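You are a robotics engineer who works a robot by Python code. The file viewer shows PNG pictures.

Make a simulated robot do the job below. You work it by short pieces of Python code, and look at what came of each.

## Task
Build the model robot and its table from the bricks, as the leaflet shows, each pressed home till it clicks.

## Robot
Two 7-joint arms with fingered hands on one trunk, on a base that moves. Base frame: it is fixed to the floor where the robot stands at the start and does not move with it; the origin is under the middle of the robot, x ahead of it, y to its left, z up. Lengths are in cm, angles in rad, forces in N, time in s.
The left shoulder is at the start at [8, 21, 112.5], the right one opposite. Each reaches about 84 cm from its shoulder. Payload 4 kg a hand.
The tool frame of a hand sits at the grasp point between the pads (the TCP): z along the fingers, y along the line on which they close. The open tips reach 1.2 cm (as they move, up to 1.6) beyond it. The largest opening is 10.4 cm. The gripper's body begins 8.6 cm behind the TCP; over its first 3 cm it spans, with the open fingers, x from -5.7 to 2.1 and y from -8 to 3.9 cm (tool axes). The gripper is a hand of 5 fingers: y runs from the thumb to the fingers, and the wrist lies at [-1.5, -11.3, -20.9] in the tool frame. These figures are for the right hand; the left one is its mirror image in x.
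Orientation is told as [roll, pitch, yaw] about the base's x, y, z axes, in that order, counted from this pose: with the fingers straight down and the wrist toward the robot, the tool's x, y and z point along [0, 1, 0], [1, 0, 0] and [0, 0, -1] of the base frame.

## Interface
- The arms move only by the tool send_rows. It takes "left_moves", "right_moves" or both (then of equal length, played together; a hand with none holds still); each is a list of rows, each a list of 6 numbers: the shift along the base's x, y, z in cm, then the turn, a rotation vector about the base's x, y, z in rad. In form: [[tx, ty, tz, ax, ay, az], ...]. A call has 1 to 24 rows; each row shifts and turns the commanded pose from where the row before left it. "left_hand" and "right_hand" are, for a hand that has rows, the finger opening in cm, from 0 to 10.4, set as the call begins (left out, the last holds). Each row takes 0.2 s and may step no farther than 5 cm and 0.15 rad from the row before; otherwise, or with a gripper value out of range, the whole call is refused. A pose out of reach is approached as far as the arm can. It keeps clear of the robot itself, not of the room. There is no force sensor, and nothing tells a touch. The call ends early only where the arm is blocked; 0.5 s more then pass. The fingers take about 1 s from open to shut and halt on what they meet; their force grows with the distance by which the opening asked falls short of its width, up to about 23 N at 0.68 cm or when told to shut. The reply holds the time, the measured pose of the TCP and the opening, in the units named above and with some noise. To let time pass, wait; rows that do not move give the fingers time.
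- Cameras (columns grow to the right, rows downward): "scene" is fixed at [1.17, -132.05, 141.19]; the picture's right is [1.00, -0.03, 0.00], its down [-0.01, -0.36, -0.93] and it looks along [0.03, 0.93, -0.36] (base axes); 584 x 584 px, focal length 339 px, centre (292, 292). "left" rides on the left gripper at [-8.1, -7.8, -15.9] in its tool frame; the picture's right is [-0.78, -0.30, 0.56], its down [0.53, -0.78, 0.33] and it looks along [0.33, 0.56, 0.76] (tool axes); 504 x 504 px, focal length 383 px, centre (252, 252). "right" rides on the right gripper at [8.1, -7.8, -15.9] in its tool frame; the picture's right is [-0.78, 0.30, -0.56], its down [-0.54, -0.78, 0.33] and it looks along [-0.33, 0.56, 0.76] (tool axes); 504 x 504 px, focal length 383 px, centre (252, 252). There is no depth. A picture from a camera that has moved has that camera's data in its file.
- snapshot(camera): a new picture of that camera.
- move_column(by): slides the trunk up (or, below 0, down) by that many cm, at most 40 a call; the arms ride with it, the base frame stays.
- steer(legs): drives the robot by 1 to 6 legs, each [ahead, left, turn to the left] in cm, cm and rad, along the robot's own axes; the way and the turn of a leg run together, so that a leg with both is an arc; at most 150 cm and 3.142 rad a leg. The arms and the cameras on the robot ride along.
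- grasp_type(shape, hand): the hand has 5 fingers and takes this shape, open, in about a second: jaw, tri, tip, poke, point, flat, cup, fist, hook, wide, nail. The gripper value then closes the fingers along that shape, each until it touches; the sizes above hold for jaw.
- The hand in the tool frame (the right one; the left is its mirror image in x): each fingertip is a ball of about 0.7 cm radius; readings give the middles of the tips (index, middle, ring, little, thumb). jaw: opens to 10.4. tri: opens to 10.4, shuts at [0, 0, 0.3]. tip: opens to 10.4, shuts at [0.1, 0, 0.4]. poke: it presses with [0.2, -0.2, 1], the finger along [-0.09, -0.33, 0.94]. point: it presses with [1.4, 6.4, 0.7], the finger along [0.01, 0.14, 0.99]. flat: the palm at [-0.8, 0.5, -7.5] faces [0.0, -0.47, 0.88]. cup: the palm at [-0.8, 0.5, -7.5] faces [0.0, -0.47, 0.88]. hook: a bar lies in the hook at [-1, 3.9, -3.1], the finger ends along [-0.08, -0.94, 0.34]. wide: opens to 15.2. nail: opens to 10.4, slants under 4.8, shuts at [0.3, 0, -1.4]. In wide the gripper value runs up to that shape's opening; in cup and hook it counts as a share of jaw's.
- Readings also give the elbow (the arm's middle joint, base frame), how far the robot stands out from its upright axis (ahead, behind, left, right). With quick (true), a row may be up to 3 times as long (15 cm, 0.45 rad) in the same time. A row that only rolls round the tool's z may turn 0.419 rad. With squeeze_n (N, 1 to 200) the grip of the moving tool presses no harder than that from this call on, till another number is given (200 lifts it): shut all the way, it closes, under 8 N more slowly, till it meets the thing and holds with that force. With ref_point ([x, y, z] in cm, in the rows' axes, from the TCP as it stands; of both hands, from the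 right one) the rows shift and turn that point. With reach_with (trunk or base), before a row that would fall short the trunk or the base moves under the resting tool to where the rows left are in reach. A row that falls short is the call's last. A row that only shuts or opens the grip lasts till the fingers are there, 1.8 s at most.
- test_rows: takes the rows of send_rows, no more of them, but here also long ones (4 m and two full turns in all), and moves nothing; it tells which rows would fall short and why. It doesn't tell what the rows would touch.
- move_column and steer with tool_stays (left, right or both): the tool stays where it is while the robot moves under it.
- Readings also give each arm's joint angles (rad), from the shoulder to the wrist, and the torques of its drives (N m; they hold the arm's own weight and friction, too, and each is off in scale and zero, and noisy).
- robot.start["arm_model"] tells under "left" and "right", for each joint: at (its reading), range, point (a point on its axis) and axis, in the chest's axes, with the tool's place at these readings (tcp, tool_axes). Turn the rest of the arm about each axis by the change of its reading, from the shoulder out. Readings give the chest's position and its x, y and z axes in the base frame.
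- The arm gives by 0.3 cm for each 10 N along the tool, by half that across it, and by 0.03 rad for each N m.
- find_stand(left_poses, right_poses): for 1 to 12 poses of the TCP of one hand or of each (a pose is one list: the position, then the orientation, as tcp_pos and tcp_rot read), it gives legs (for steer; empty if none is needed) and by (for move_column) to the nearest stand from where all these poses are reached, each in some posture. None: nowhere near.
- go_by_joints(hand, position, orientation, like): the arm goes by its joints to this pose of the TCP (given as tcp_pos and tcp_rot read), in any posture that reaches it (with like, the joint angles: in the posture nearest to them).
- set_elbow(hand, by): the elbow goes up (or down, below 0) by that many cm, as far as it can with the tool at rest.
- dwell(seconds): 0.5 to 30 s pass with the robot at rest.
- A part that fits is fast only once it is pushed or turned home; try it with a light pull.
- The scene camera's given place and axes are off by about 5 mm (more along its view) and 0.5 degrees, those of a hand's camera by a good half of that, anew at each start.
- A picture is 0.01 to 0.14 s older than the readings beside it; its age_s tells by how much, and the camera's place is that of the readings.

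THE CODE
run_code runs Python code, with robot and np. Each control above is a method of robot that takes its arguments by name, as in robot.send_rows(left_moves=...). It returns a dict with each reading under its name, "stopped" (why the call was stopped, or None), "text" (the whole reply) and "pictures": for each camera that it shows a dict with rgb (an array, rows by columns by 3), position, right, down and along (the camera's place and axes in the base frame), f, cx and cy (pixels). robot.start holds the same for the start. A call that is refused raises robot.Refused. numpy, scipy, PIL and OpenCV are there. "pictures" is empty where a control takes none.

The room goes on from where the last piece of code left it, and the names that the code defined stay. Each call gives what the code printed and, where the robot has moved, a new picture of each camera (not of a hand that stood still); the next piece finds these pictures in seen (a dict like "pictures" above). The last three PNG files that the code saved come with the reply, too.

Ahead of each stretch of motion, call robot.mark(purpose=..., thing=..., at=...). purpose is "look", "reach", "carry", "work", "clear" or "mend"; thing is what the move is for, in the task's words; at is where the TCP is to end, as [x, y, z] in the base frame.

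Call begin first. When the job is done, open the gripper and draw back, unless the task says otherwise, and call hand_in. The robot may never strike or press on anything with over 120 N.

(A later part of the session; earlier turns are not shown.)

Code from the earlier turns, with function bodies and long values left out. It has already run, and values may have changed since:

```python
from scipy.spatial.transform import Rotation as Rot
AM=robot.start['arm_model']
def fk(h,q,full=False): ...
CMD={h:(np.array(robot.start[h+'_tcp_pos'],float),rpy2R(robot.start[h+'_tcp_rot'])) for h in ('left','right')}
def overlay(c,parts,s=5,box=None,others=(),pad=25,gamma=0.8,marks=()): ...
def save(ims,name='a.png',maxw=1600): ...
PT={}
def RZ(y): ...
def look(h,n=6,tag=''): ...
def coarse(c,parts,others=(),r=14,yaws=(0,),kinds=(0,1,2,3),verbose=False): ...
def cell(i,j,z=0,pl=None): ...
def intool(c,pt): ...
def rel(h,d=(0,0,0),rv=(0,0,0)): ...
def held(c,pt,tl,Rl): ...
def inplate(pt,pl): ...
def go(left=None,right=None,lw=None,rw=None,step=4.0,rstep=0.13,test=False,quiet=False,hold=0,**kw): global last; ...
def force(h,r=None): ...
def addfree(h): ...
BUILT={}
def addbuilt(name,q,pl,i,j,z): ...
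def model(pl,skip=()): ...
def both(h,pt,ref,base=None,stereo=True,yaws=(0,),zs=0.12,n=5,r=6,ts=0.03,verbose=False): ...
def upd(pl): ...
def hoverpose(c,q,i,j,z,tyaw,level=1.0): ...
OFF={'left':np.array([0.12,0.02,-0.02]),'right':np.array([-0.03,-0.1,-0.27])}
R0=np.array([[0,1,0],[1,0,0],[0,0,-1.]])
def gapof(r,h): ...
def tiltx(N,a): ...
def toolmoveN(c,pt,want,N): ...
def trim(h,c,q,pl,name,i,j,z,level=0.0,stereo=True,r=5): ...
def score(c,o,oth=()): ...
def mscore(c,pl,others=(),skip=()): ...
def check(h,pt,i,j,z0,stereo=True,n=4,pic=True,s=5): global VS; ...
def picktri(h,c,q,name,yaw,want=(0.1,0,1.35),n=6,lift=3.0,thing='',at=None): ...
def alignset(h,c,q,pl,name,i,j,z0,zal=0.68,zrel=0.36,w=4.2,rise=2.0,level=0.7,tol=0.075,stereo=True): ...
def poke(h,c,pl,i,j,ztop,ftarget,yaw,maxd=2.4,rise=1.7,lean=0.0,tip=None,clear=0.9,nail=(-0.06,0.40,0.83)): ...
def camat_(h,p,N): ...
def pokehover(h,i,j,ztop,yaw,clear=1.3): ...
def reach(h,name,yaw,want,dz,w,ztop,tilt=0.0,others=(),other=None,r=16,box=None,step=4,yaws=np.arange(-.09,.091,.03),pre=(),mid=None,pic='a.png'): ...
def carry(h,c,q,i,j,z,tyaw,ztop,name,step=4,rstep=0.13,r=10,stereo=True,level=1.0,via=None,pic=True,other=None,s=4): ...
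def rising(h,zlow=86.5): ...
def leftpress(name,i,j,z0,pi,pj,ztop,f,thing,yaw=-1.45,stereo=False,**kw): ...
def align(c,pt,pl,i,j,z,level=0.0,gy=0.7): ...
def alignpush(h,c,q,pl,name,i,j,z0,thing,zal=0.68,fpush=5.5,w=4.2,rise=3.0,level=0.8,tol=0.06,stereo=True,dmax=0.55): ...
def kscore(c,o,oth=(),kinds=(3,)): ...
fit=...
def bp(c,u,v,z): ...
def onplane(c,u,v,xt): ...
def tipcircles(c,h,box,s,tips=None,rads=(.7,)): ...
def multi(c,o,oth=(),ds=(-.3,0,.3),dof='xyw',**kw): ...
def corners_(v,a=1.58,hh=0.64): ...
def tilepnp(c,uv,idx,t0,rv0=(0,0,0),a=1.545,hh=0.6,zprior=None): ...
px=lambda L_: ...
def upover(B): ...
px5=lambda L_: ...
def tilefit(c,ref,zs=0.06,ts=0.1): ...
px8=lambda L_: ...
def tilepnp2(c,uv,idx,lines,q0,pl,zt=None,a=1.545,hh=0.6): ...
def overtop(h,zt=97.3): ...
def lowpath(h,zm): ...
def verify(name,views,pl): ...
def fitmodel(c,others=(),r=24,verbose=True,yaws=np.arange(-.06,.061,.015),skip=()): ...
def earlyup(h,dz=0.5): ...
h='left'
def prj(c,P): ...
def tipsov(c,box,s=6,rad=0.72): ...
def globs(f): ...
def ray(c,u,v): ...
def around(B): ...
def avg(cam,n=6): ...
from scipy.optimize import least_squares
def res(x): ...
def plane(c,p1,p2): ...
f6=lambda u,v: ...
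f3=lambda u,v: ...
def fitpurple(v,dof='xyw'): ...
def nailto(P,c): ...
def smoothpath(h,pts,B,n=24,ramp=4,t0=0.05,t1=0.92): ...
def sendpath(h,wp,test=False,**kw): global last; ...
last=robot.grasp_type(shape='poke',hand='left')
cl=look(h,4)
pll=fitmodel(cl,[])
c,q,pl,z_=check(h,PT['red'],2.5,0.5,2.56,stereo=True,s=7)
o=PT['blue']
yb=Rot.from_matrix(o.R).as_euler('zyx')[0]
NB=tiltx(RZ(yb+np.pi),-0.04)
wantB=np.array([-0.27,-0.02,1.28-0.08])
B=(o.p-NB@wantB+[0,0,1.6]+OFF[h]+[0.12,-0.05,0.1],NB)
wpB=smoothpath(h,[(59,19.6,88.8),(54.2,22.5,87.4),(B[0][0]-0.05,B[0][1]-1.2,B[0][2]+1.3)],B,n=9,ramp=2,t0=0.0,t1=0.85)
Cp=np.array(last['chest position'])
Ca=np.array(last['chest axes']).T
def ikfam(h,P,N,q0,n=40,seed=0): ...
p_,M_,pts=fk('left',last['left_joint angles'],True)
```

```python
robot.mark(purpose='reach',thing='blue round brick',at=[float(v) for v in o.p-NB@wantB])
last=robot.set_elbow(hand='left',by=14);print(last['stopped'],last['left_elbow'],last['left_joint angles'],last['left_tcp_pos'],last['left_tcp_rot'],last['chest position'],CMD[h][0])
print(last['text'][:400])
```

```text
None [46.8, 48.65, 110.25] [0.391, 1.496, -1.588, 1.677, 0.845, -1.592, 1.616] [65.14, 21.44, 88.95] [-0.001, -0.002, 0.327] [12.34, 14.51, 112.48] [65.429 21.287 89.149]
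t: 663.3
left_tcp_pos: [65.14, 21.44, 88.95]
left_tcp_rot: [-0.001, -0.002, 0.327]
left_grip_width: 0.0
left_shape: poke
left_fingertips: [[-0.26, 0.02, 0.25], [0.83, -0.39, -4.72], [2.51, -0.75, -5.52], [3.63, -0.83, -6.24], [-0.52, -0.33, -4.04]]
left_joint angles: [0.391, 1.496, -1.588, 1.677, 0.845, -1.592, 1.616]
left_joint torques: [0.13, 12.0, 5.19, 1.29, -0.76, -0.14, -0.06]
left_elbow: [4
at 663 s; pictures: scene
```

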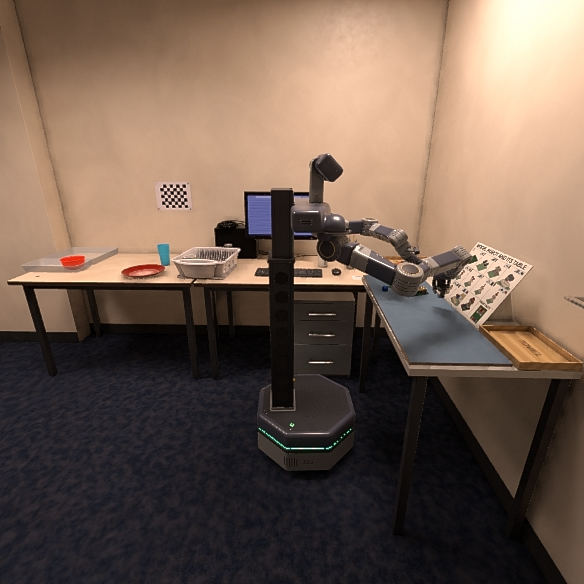

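```python
wpB=smoothpath(h,[(59,19.6,88.8),(54.2,22.5,87.6),(B[0][0]-0.05,B[0][1]-1.2,B[0][2]+1.3)],B,n=11,ramp=2,t0=0.0,t1=0.85)
rows=[];a_=CMD[h]
for w in wpB: rows.append([float(x) for x in np.r_[w[0]-a_[0],Rot.from_matrix(w[1]@a_[1].T).as_rotvec()]]);a_=w
tt=robot.test_rows(left_moves=rows)['text'];print(tt)
if tt.startswith('every row is in reach'):
    last=robot.grasp_type(shape='nail',hand='left')
    sendpath(h,wpB,left_hand=2.2,squeeze_n=200);print(last['left_joint angles'],last['left_fingertips'],last['left_grip_width'])
    c=look(h,6);q=o.copy();coarse(c,q,model(PT['plate']),14,np.arange(-.09,.091,.03));fit(c,q,[],dof='xyw',rngs=(3,2,1.5,1.2,1.2),verbose=True);print('in tool',intool(c,q)[0])
    save([overlay(c,[q],6,(200,230,350,420),gamma=.7)],'a.png',2000)
```

```text
every row is in reach
left fingertips at the last pose, as now bent (base frame): [[53.0, 27.5, 83.8], [51.8, 27.4, 88.8], [50.2, 27.9, 89.6], [49.0, 28.2, 90.2], [53.2, 26.9, 88.2]]
left t 666.8 pos [52.75 27.54 83.96] rot [ 0.002 -0.041  1.098] err [-0.35  0.02 -0.22] [ 0.002  0.001 -0.001] w 2.2 F [ 0.5  0.2 -0.4] el [ 49.  45. 116.] 
[0.262, 1.66, -1.963, 1.878, 1.258, -1.801, 2.733] [[-0.36, 1.9, -1.36], [0.94, -0.38, -4.66], [2.51, -0.75, -5.52], [3.55, -0.79, -6.26], [-0.17, -1.99, -1.51]] 2.2
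fit blue     p [53.074 27.978 81.301] yaw -2.075 tilt [0. 0.] moved [ 0.046  0.022 -0.003] rms 0.31 q 0.35 n 100
in tool [-0.189  0.357  2.786]
at 667 s; pictures: scene, left, a.png
```

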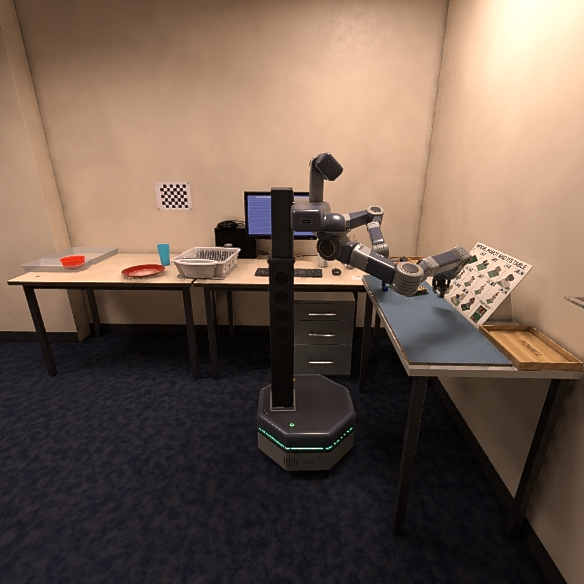

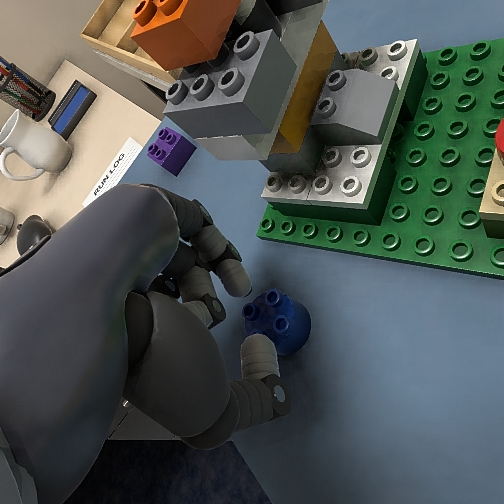

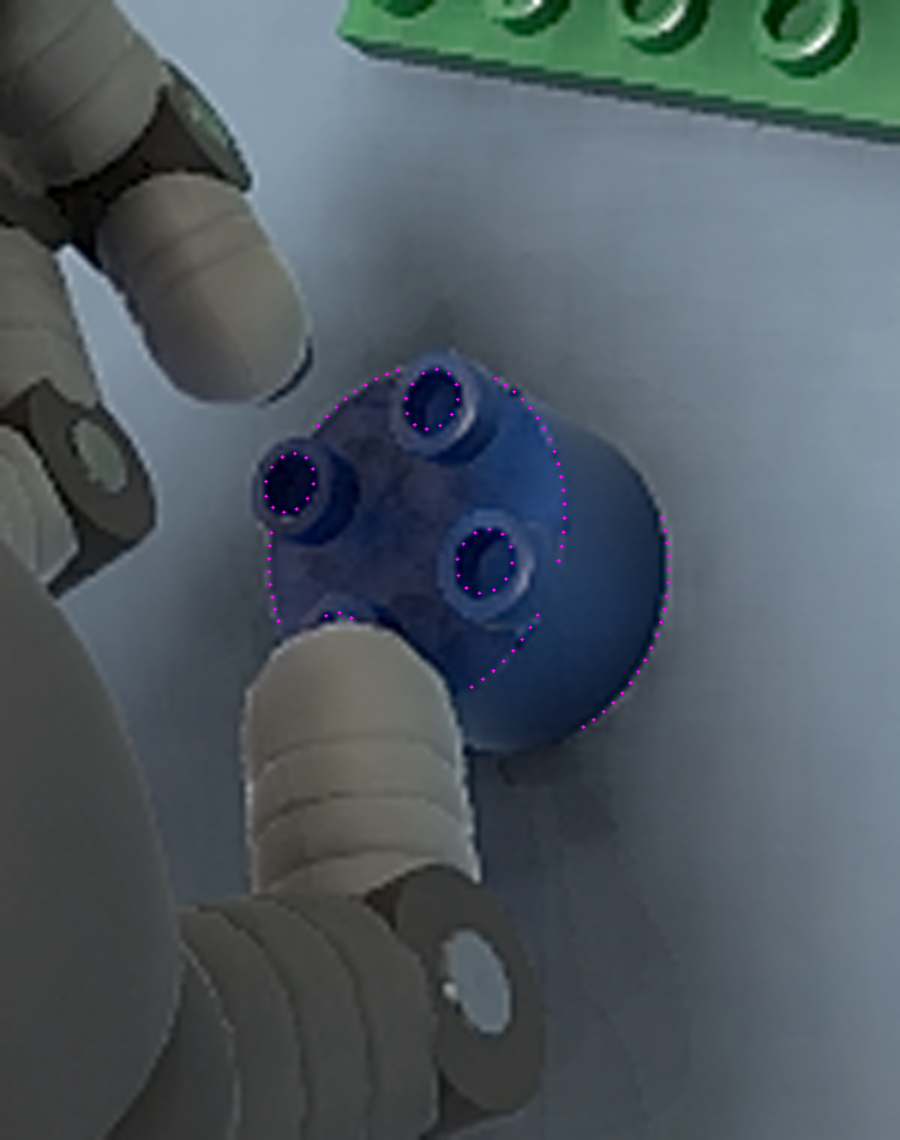

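```python
PT['blue']=q.copy();NB=tiltx(RZ(-2.075+np.pi),-0.04);dn=NB.T@np.array([0,0,-1.]);print(dn)
wantB=np.array([-0.28,0.06,-0.03])+1.28*dn
go(left=[toolmoveN(c,q,wantB+0.42*dn,NB)],step=0.5,hold=1);addfree(h)
print(last['left_fingertips'],last['left_grip_width'])
c=look(h,6);q=PT['blue'].copy();coarse(c,q,[],5,(0,));fit(c,q,[],dof='xyw',rngs=(3,2,1.5,1.2,1.2),verbose=True);print('in tool',intool(c,q)[0],'want',wantB+0.42*dn)
q2=q.copy();fit(c,q2,[],dof='xyzw',rngs=(2,1.5,1.2,1.2));print(intool(c,q2)[0]);pm=fitmodel(c,[q])
save([overlay(c,[q],8,(210,250,330,400),gamma=.6)],'a.png',2000)
```

```text
[ 0.    -0.04   0.999]
left t 668.0 pos [52.82 27.97 82.88] rot [ 0.001 -0.033  1.067] err [-0.39  0.03 -0.2 ] [-0.002  0.004 -0.001] w 2.2 F [-0.3 -0.1  1.2] el [ 48.  46. 116.] 
[[-0.36, 1.9, -1.36], [0.94, -0.38, -4.66], [2.51, -0.75, -5.52], [3.55, -0.79, -6.26], [-0.17, -1.99, -1.51]] 2.2
fit blue     p [53.006 27.847 81.301] yaw -2.073 tilt [0. 0.] moved [ 0.046 -0.031  0.003] rms 0.36 q 0.30 n 94
in tool [-0.266 -0.16   1.682] want [-0.28  -0.008  1.669]
fit blue     p [52.988 27.971 81.127] yaw -2.067 tilt [0. 0.] moved [-0.018  0.124 -0.174  0.006] rms 0.31 q 0.34 n 94
[-0.191 -0.067  1.859]
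   base(left) [64.87 27.96 81.16] yaw 1.897 score [np.float64(0.41), np.float64(0.41), np.float64(0.41)]
at 668 s; pictures: scene, left, a.png
```

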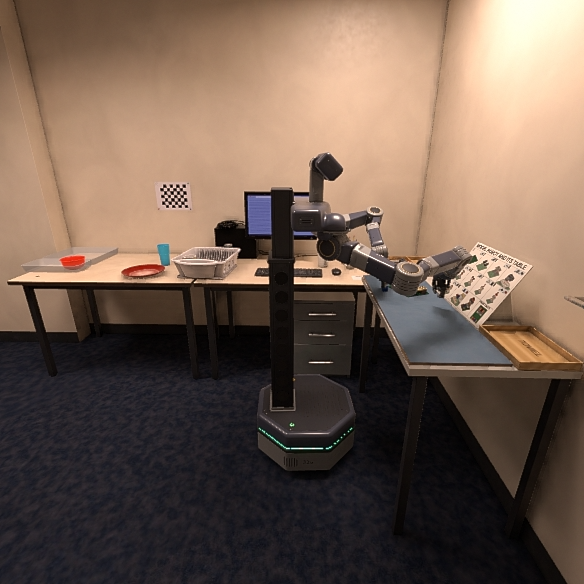

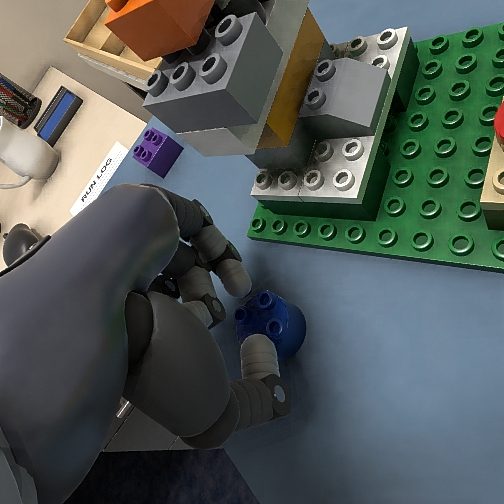

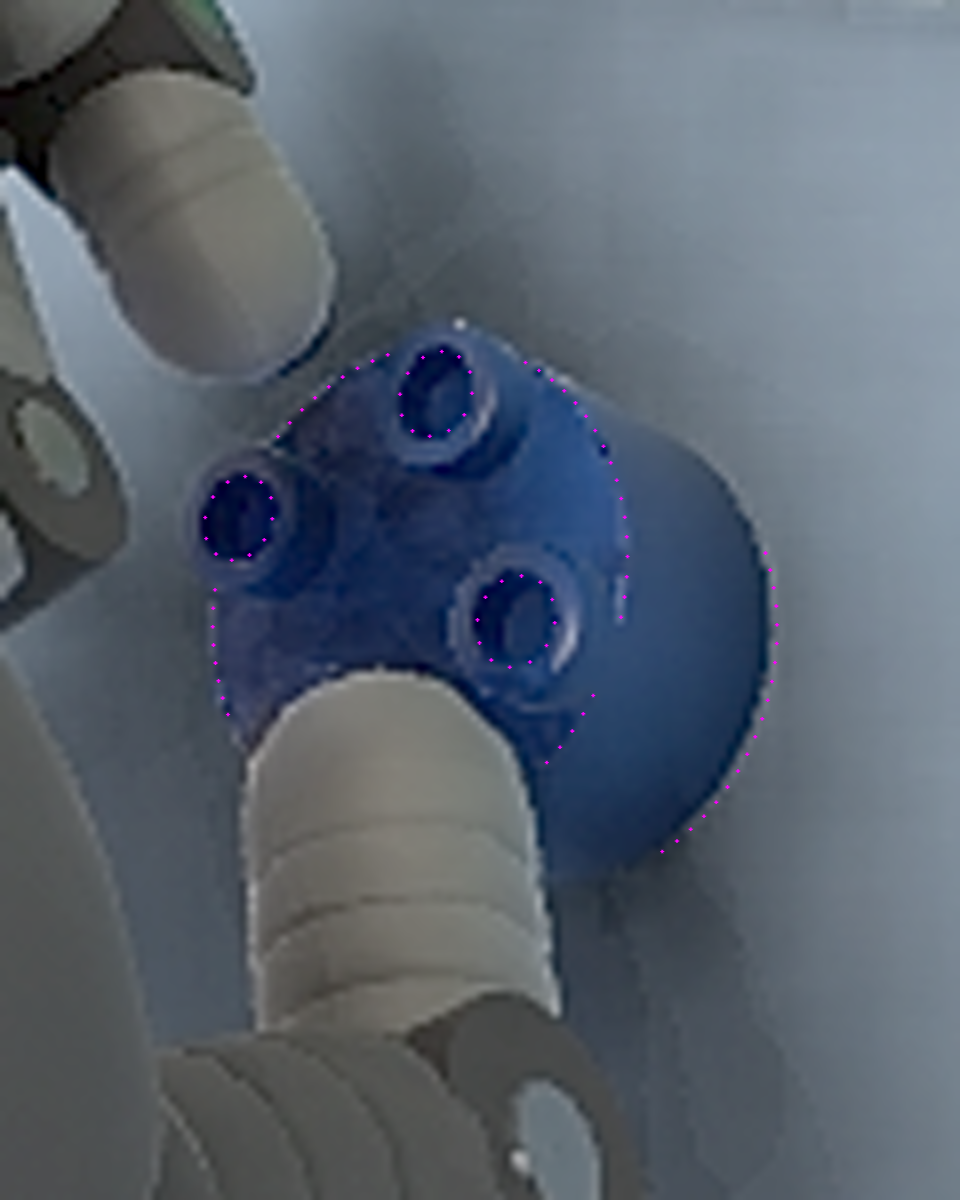

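```python
PT['blue']=q.copy()
W=toolmoveN(c,q,wantB,NB)
go(left=[(W[0]+[0,0,0.3],W[1]),W],step=0.35,hold=1)
print(last['left_fingertips'],last['left_grip_width'],force(h))
c=look(h,6);q=PT['blue'].copy();coarse(c,q,[],5,(0,));fit(c,q,[],dof='xyw',rngs=(3,2,1.5,1.2,1.2),verbose=True);print('in tool',intool(c,q)[0],'want',wantB)
save([overlay(c,[q],8,(210,250,330,400),gamma=.6)],'a.png',2000)
```

```text
left t 668.6 pos [52.87 27.89 82.63] rot [-0.003 -0.047  1.066] err [-0.25  0.08 -0.01] [ 0.004 -0.002 -0.001] w 2.2 F [-0.2 -0.1  0.9] el [ 49.  45. 115.] 
[[-0.36, 1.9, -1.36], [0.94, -0.38, -4.66], [2.51, -0.75, -5.52], [3.55, -0.79, -6.26], [-0.17, -1.99, -1.51]] 2.2 [-0.2 -0.1  0.9]
fit blue     p [52.947 27.83  81.301] yaw -2.077 tilt [0. 0.] moved [ 0.017  0.051 -0.004] rms 0.29 q 0.34 n 93
in tool [-0.244  0.065  1.387] want [-0.28   0.009  1.249]
at 669 s; pictures: scene, left, a.png
```

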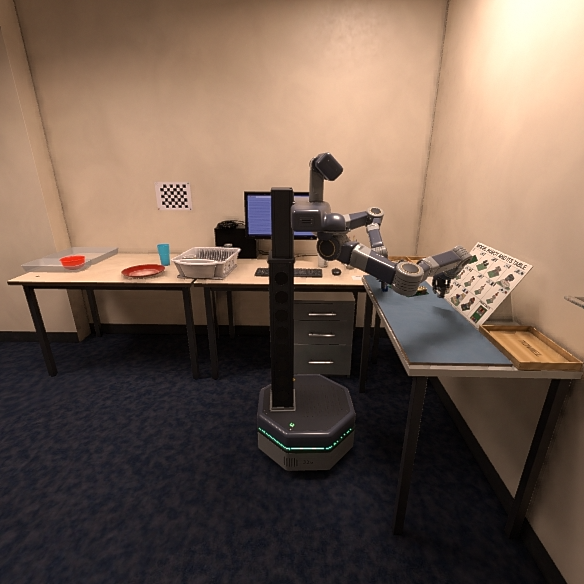

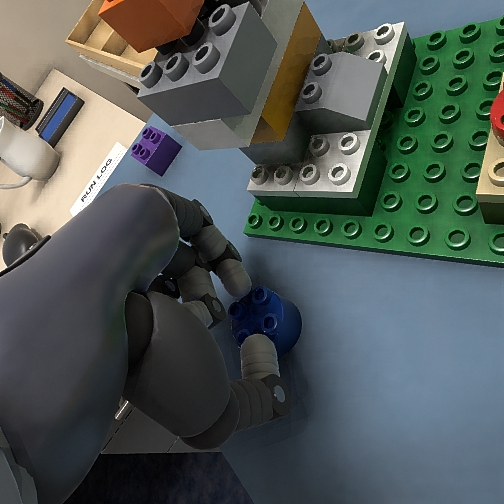

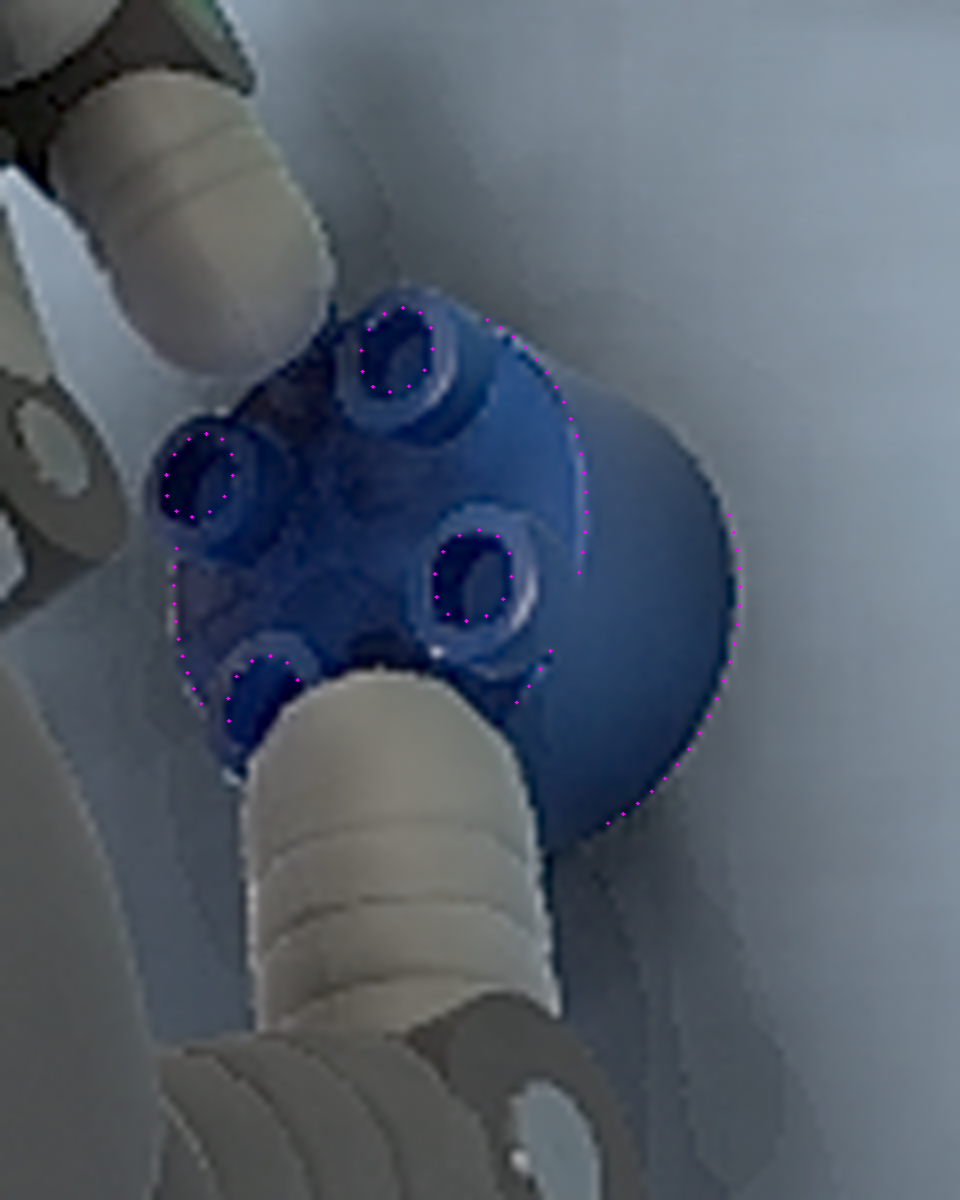

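```python
PT['blue']=q.copy();F0=force(h)
go(left=[rel(h,(0,0,-0.16))],step=0.35,hold=0)
print(last['left_fingertips'],last['left_grip_width'],force(h),F0)
c=look(h,6);q=PT['blue'].copy();coarse(c,q,[],5,(0,));fit(c,q,[],dof='xyw',rngs=(3,2,1.5,1.2,1.2),verbose=True);print('in tool',intool(c,q)[0],'want',wantB)
save([overlay(c,[q],8,(210,250,330,400),gamma=.6)],'a.png',2000)
```

```text
left t 669.2 pos [52.75 27.95 82.45] rot [-0.003 -0.047  1.066] err [-0.37  0.14 -0.03] [ 0.004 -0.002 -0.001] w 2.2 F [0.4 0.1 0.5] el [ 48.  45. 115.] 
[[-0.36, 1.9, -1.36], [0.94, -0.38, -4.66], [2.51, -0.75, -5.52], [3.55, -0.79, -6.26], [-0.17, -1.99, -1.51]] 2.2 [0.4 0.1 0.5] [-0.2 -0.1  0.9]
fit blue     p [53.126 27.842 81.301] yaw -2.082 tilt [0. 0.] moved [ 0.039  0.047 -0.005] rms 0.33 q 0.30 n 95
in tool [-0.269  0.042  1.269] want [-0.28   0.009  1.249]
at 669 s; pictures: scene, a.png
```

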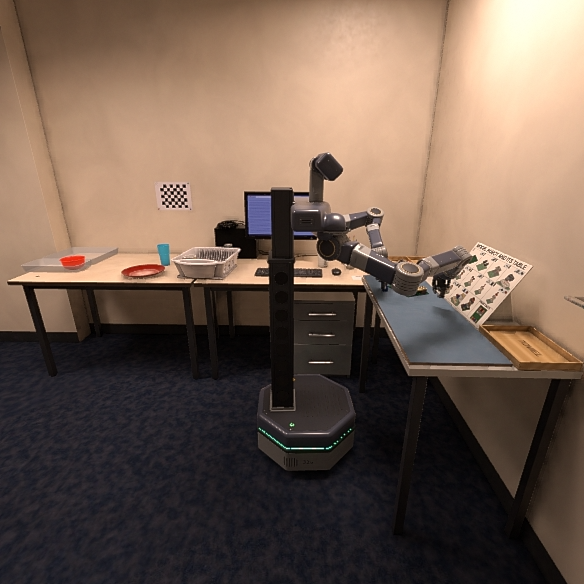

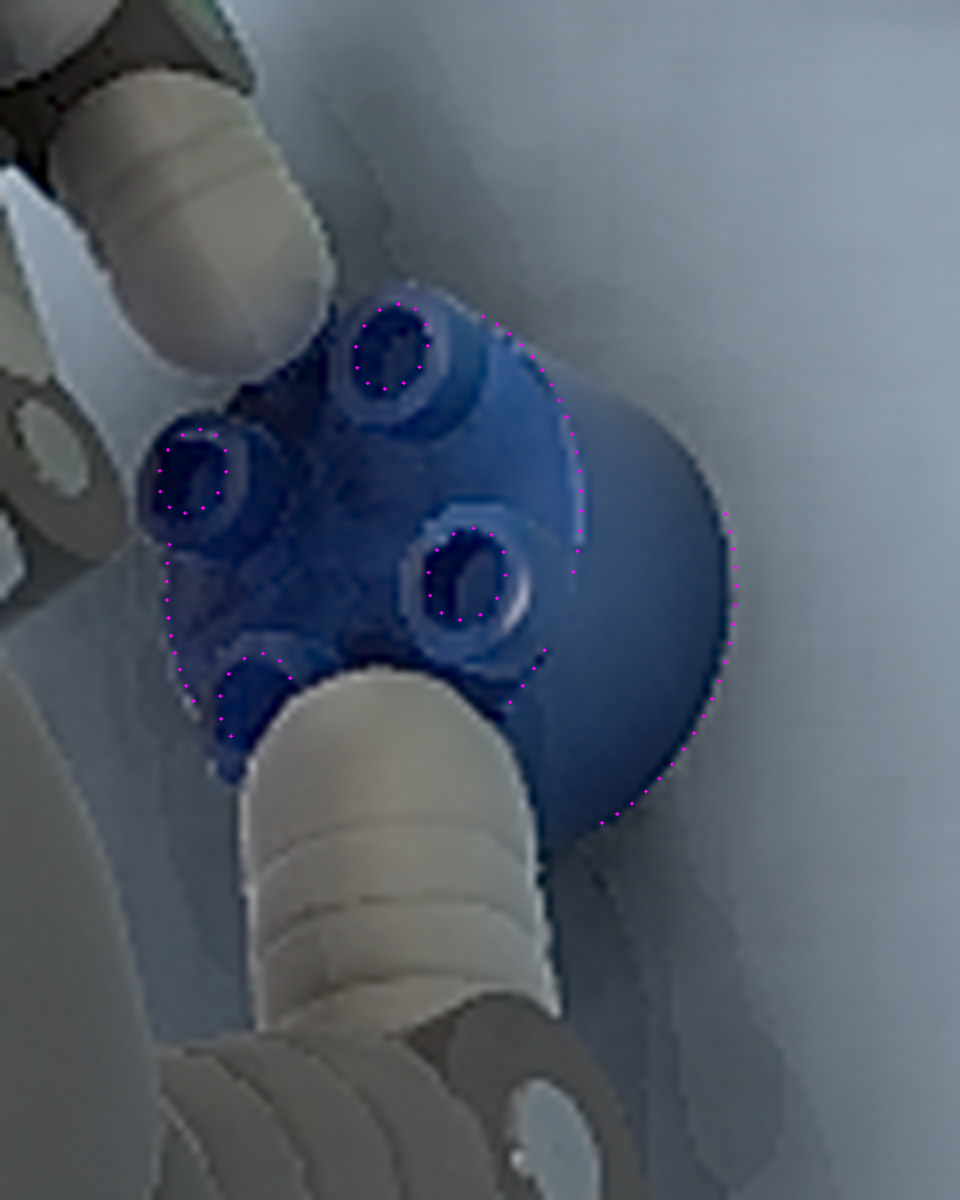

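```python
PT['blue']=q.copy()
go(left=[rel(h,(0,0,-0.05))],lw=1.85,squeeze_n=4,step=0.3)
print(last['left_fingertips'],last['left_grip_width'],force(h))
go(left=[rel(h)],lw=1.5,squeeze_n=4,step=0.3,hold=1)
print(last['left_fingertips'],last['left_grip_width'],force(h))
c=look(h,6);q=PT['blue'].copy();coarse(c,q,[],5,(0,));fit(c,q,[],dof='xyw',rngs=(3,2,1.5,1.2,1.2));print('in tool',intool(c,q)[0])
im1=overlay(c,[q],7,(210,250,330,400),gamma=.6);ref=intool(c,q);PT['blue']=q.copy()
if last['left_grip_width']>1.6 and abs(ref[0][0]+0.3)<0.2:
    robot.mark(purpose='carry',thing='blue round brick',at=[float(v) for v in cell(4.5,0.5,4.2)])
    go(left=[rel(h,(0,-0.1,0.5)),rel(h,(0,-0.4,1.1))],step=0.6)
    print(last['left_fingertips'],last['left_grip_width'])
    c=look(h,6);q=held(c,PT['blue'],*ref);coarse(c,q,[],5,(0,));fit(c,q,[],dof='xyzuvw',prior={'z':.1,'u':.05,'v':.05},rngs=(3,2,1.5,1.2,1.2));print('in tool',intool(c,q)[0])
save([im1,overlay(c,[q],7,(210,250,330,400),gamma=.6)],'a.png',2000)
```

```text
left t 670.0 pos [52.59 27.95 82.44] rot [-0.003 -0.047  1.066] err [-0.53  0.14  0.01] [ 0.004 -0.002 -0.001] w 1.92 F [ 1.   0.2 -0.4] el [ 49.  45. 115.] 
[[-0.27, 1.64, -1.33], [0.9, -0.38, -5.13], [2.55, -0.73, -5.89], [3.56, -0.83, -6.47], [-0.24, -1.59, -1.66]] 1.92 [ 1.   0.2 -0.4]
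left t 670.5 pos [52.59 27.96 82.46] rot [-0.003 -0.047  1.066] err [-0.53  0.15  0.03] [ 0.004 -0.002 -0.001] w 1.76 F [ 0.1 -0.3  1.8] el [ 49.  45. 115.] 
[[-0.27, 1.64, -1.33], [0.85, -0.43, -5.32], [2.55, -0.57, -6.17], [3.75, -0.68, -6.63], [-0.25, -1.58, -1.46]] 1.76 [ 0.1 -0.3  1.8]
fit blue     p [52.946 27.711 81.301] yaw -2.081 tilt [0. 0.] moved [0.008 0.037 0.001] rms 0.31 q 0.33 n 77
in tool [-0.374 -0.066  1.093]
left t 671.5 pos [52.89 27.49 83.41] rot [-0.003 -0.047  1.066] err [-0.23  0.08 -0.12] [ 0.004 -0.002 -0.001] w 1.75 F [ 0.3 -0.2 -0.7] el [ 49.  45. 116.] 
[[-0.27, 1.64, -1.33], [0.85, -0.43, -5.32], [2.55, -0.57, -6.17], [3.75, -0.68, -6.63], [-0.25, -1.58, -1.46]] 1.75
fit blue     p [53.164 27.219 82.35 ] yaw -2.080 tilt [ 0.002 -0.001] moved [ 0.039  0.041 -0.008  0.004  0.001  0.001] rms 0.32 q 0.30 n 78
in tool [-0.366 -0.054  1.102]
at 671 s; pictures: scene, left, a.png
```

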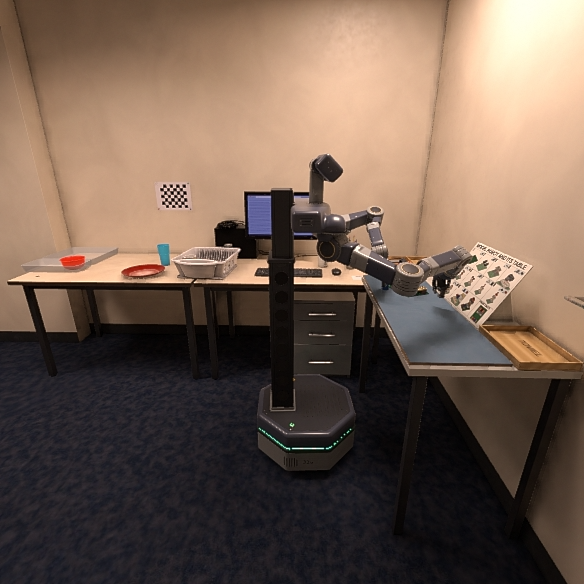

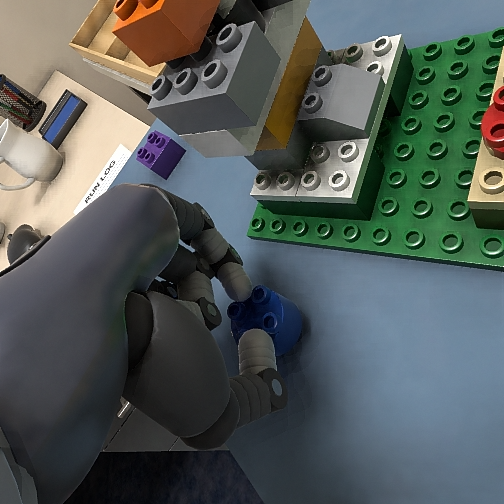

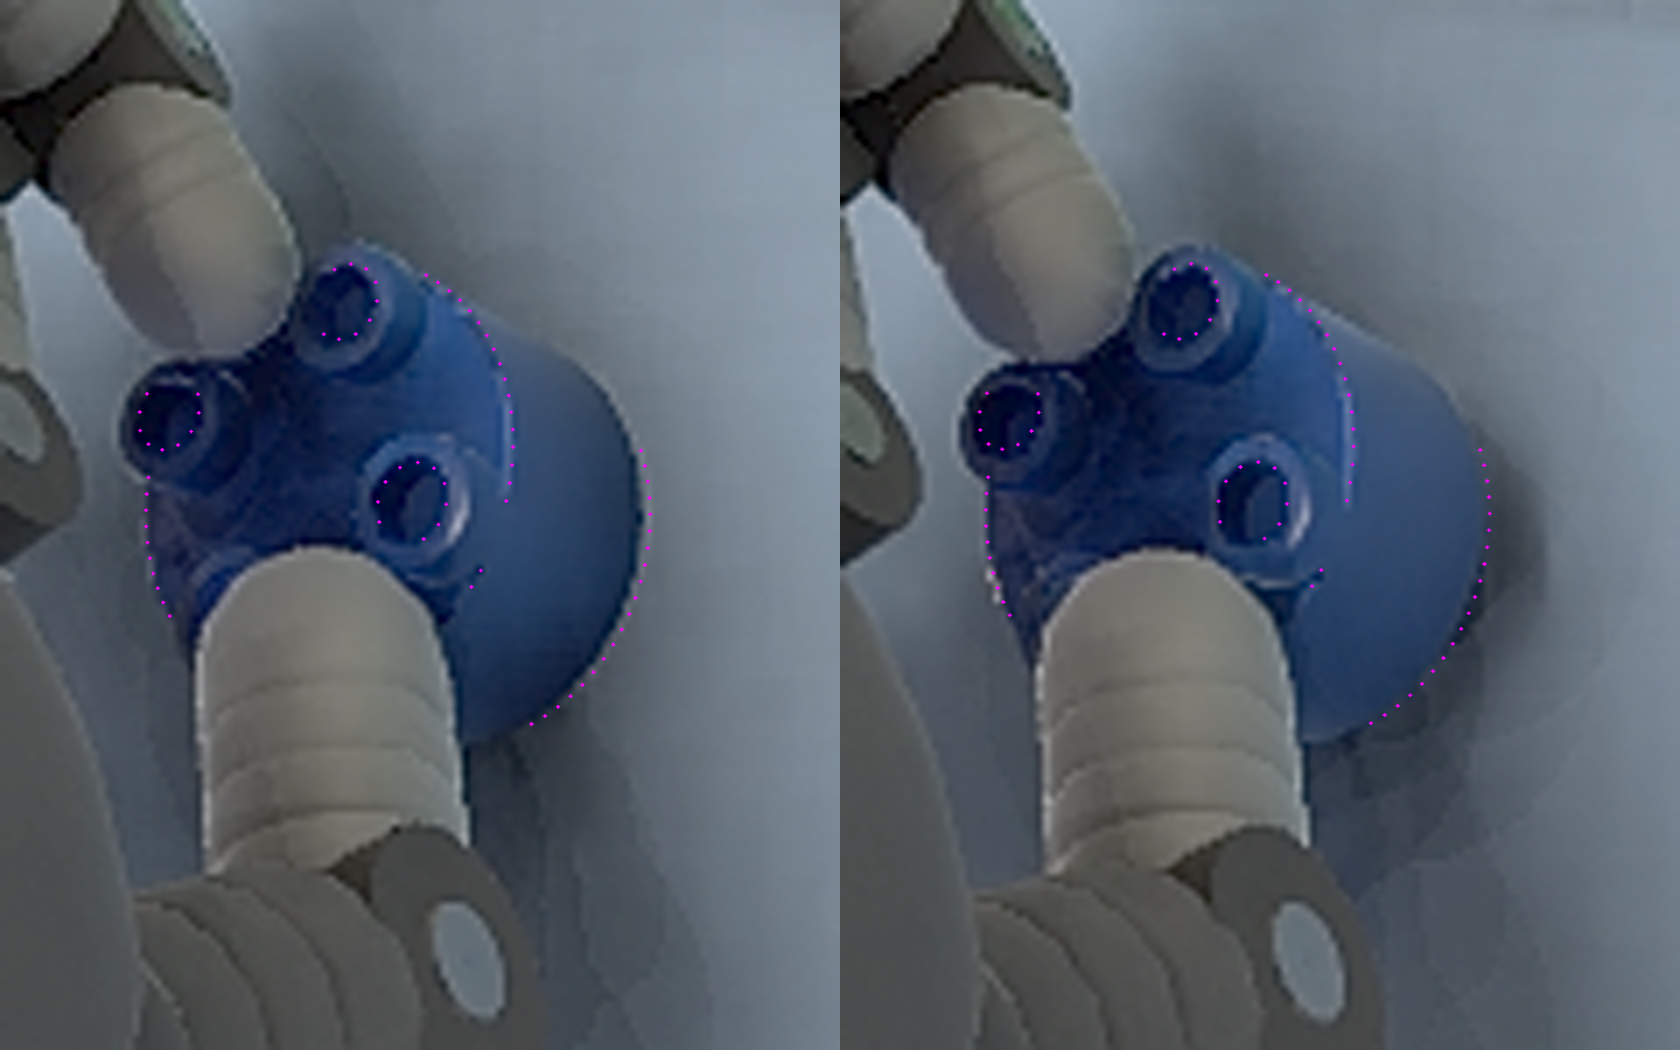

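```python
PT['blue']=q.copy();ref=intool(c,q)
Bt=hoverpose(c,q,4.5,0.5,2.56+1.55,0.30);Bt=(Bt[0]+[0.2,-0.1,0.1],Bt[1]);print(Bt[0],Rot.from_matrix(Bt[1]@R0.T).as_euler('xyz'))
wpB=smoothpath(h,[(53.5,24.6,84.8),(56,20.7,86.3),(61,19.3,87.5),(65.5,20.6,87.7)],Bt,n=14,ramp=4,t0=0.1,t1=0.9)
rows=[];a_=CMD[h]
for w in wpB: rows.append([float(x) for x in np.r_[w[0]-a_[0],Rot.from_matrix(w[1]@a_[1].T).as_rotvec()]]);a_=w
print(np.round(rows,2));tt=robot.test_rows(left_moves=rows)['text'];print(tt)
if tt.startswith('every row is in reach') and np.max(np.array(rows)[:,2])<0.9:
    sendpath(h,wpB);print(last['left_fingertips'],last['left_grip_width'])
    c,q,pl,k=both(h,PT['blue'],ref,yaws=(-0.04,0,0.04),zs=0.15,ts=0.04,r=10,stereo=True,n=4);upd(pl)
    save([overlay(v,[q],7,others=model(pl),gamma=.6) for v in (c,k)],'a.png',2000)
```

```text
[68.523 22.477 87.121] [-0.005 -0.045  0.33 ]
[[ 0.03 -0.44  0.22  0.    0.    0.  ]
 [ 0.08 -0.89  0.42  0.    0.    0.  ]
 [ 0.23 -1.33  0.57  0.   -0.   -0.03]
 [ 0.66 -1.75  0.67  0.   -0.   -0.08]
 [ 1.09 -1.57  0.59  0.   -0.   -0.08]
 [ 1.49 -1.19  0.53  0.   -0.   -0.08]
 [ 1.8  -0.71  0.53  0.   -0.   -0.08]
 [ 1.96 -0.24  0.38  0.   -0.   -0.08]
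 [ 1.97  0.2   0.15  0.   -0.   -0.08]
 [ 1.89  0.57  0.09  0.   -0.   -0.08]
 [ 1.77  0.85 -0.01  0.   -0.   -0.08]
 [ 1.24  0.76 -0.21  0.   -0.   -0.03]
 [ 0.8   0.54 -0.22  0.    0.    0.  ]
 [ 0.4   0.27 -0.12  0.    0.    0.  ]]
every row is in reach
left fingertips at the last pose, as now bent (base frame): [[69.8, 22.7, 88.5], [67.4, 23.2, 92.3], [66.6, 24.6, 93.1], [66.1, 25.7, 93.7], [66.8, 21.8, 88.4]]
left t 674.5 pos [68.23 22.29 87.06] rot [-0.003 -0.049  0.323] err [-0.29 -0.19 -0.06] [ 0.003 -0.003 -0.007] w 1.75 F [-0.   0.2  0.4] el [ 47.  46. 119.] 
[[-0.27, 1.64, -1.33], [0.85, -0.43, -5.32], [2.55, -0.57, -6.17], [3.75, -0.68, -6.63], [-0.25, -1.58, -1.46]] 1.75
fit blue     p [68.429 22.1   85.969] yaw -2.779 tilt [-0.004  0.002] moved [ 0.033  0.028 -0.029 -0.004 -0.002  0.005] rms 0.32 q 0.35 n 77
   mono   i 4.407 j 0.398 z 4.168 yaw 0.037 tilt [0.003 0.005] in tool [-0.342 -0.062  1.13 ]
fit blue     p [68.519 22.255 85.759] yaw -2.778 tilt [-0.007 -0.007] moved [ 0.083  0.138 -0.21   0.009 -0.003  0.001] rms 0.31 q 0.33 n 159
   stereo i 4.491 j 0.472 z 3.958 yaw 0.038 tilt [-0.005  0.011] in tool [-0.223  0.062  1.346]
at 675 s; pictures: scene, left, a.png
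```

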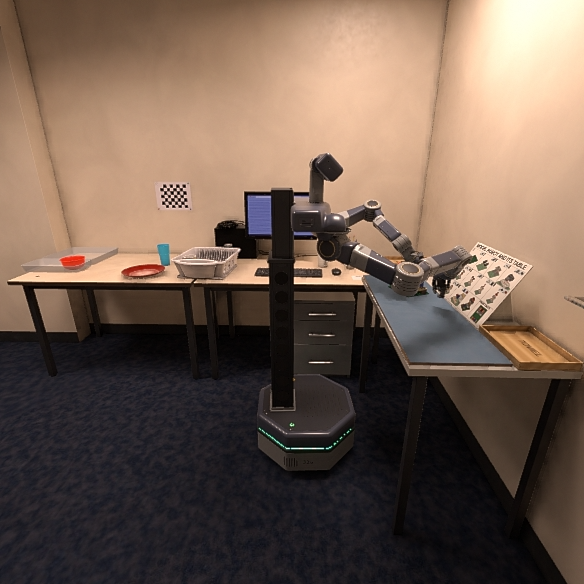

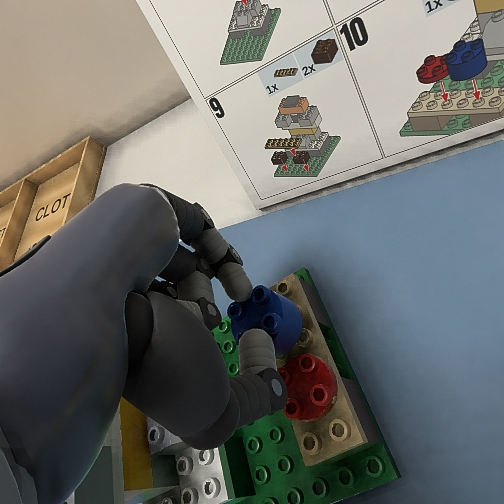

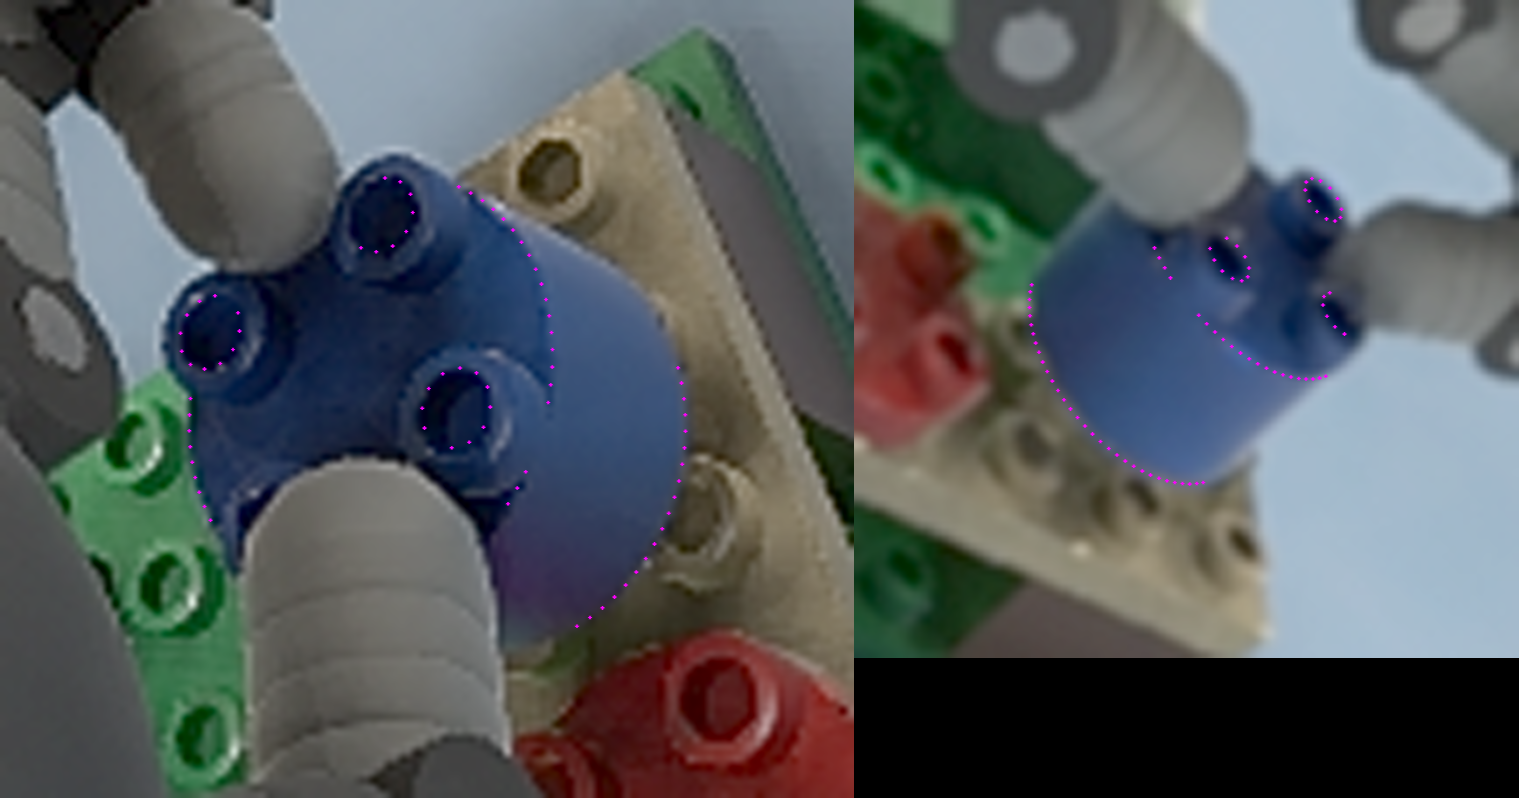

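```python
PT['blue'].R=q.R.copy()
c,q,pl,k=trim(h,c,q,pl,'blue',4.54,0.5,2.56+0.78,level=0.5,stereo=True);addfree(h)
save([overlay(v,[q],7,others=model(pl),gamma=.6) for v in (c,k)],'a.png',2000)
```

```text
left t 675.3 pos [68.23 22.57 86.48] rot [-0.01  -0.043  0.297] err [-0.36  0.02 -0.02] [-0.002 -0.004 -0.007] w 1.75 F [-0.6  0.1  1.1] el [ 47.  47. 119.] 
fit blue     p [68.533 22.349 85.163] yaw -2.798 tilt [-0.007 -0.003] moved [-0.002 -0.007  0.004  0.002  0.     0.002] rms 0.28 q 0.38 n 78
   mono   i 4.541 j 0.528 z 3.402 yaw 0.020 tilt [-0.     0.009] in tool [-0.226  0.059  1.342]
fit blue     p [68.51  22.307 85.229] yaw -2.804 tilt [-0.012 -0.001] moved [-0.031 -0.039  0.067 -0.002 -0.004 -0.005] rms 0.33 q 0.30 n 161
   stereo i 4.519 j 0.508 z 3.469 yaw 0.014 tilt [0.003 0.012] in tool [-0.259  0.027  1.274]
at 675 s; pictures: scene, left, a.png
```

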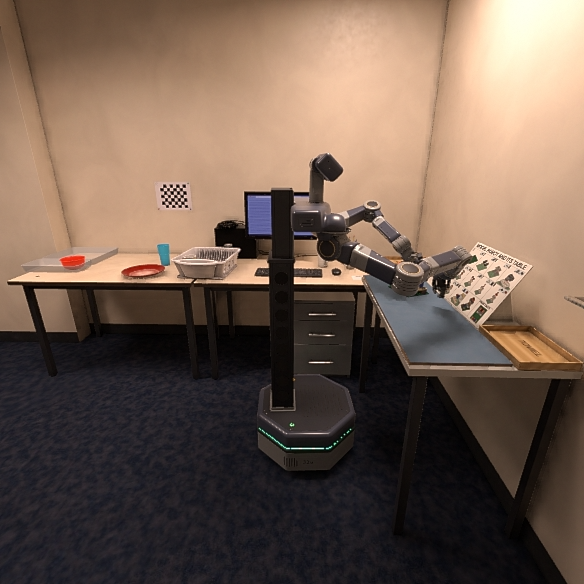

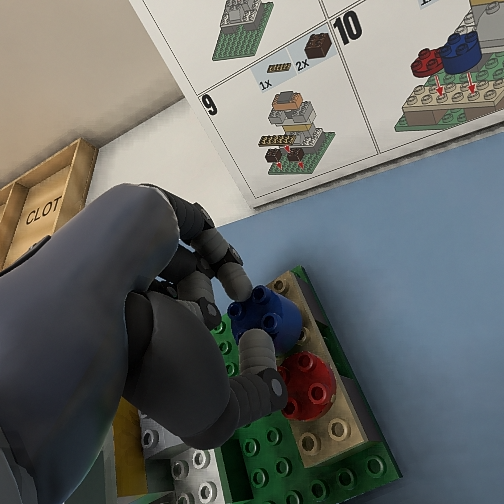

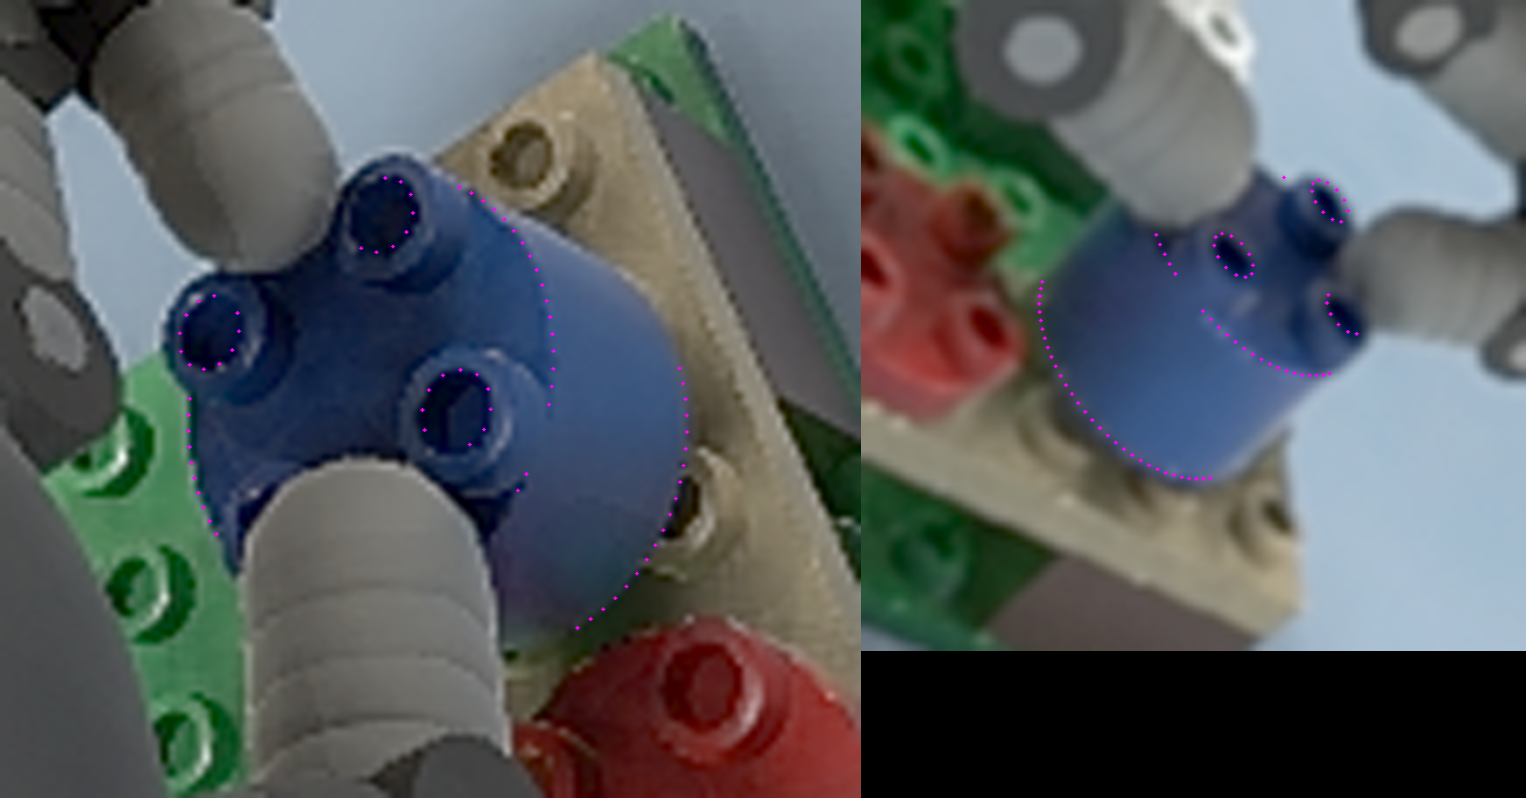

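```python
PT['blue'].R=q.R.copy()
d=inplate(q,pl);W=align(c,q,pl,d['i'],0.5,2.56+0.33)
go(left=[W],step=0.3,hold=0);print(force(h),last['left_fingertips'])
ref=intool(c,q);c,q,pl,k=both(h,PT['blue'],ref,zs=0.1,ts=0.03,r=4,stereo=True,n=4);upd(pl)
save([overlay(v,[q],7,others=model(pl),gamma=.6) for v in (c,k)],'a.png',2000)
```

```text
left t 676.0 pos [68.41 22.33 86.01] rot [-0.009 -0.044  0.29 ] err [-0.19 -0.21  0.09] [-0.001 -0.005 -0.004] w 1.75 F [-1.4 -0.2  4.1] el [ 47.  47. 118.] 
[-1.4 -0.2  4.1] [[-0.27, 1.64, -1.33], [0.85, -0.43, -5.32], [2.55, -0.57, -6.17], [3.75, -0.68, -6.63], [-0.25, -1.58, -1.46]]
fit blue     p [68.571 22.278 84.748] yaw -2.811 tilt [-0.008 -0.002] moved [-0.    -0.001  0.001  0.002  0.001  0.002] rms 0.31 q 0.35 n 75
   mono   i 4.503 j 0.468 z 2.933 yaw 0.004 tilt [0.001 0.009] in tool [-0.257  0.025  1.273]
fit blue     p [68.567 22.286 84.737] yaw -2.813 tilt [-0.007 -0.005] moved [-0.001  0.004 -0.011  0.003  0.001 -0.002] rms 0.34 q 0.32 n 143
   stereo i 4.503 j 0.474 z 2.922 yaw 0.002 tilt [-0.002  0.008] in tool [-0.247  0.024  1.284]
at 676 s; pictures: scene, left, a.png
```

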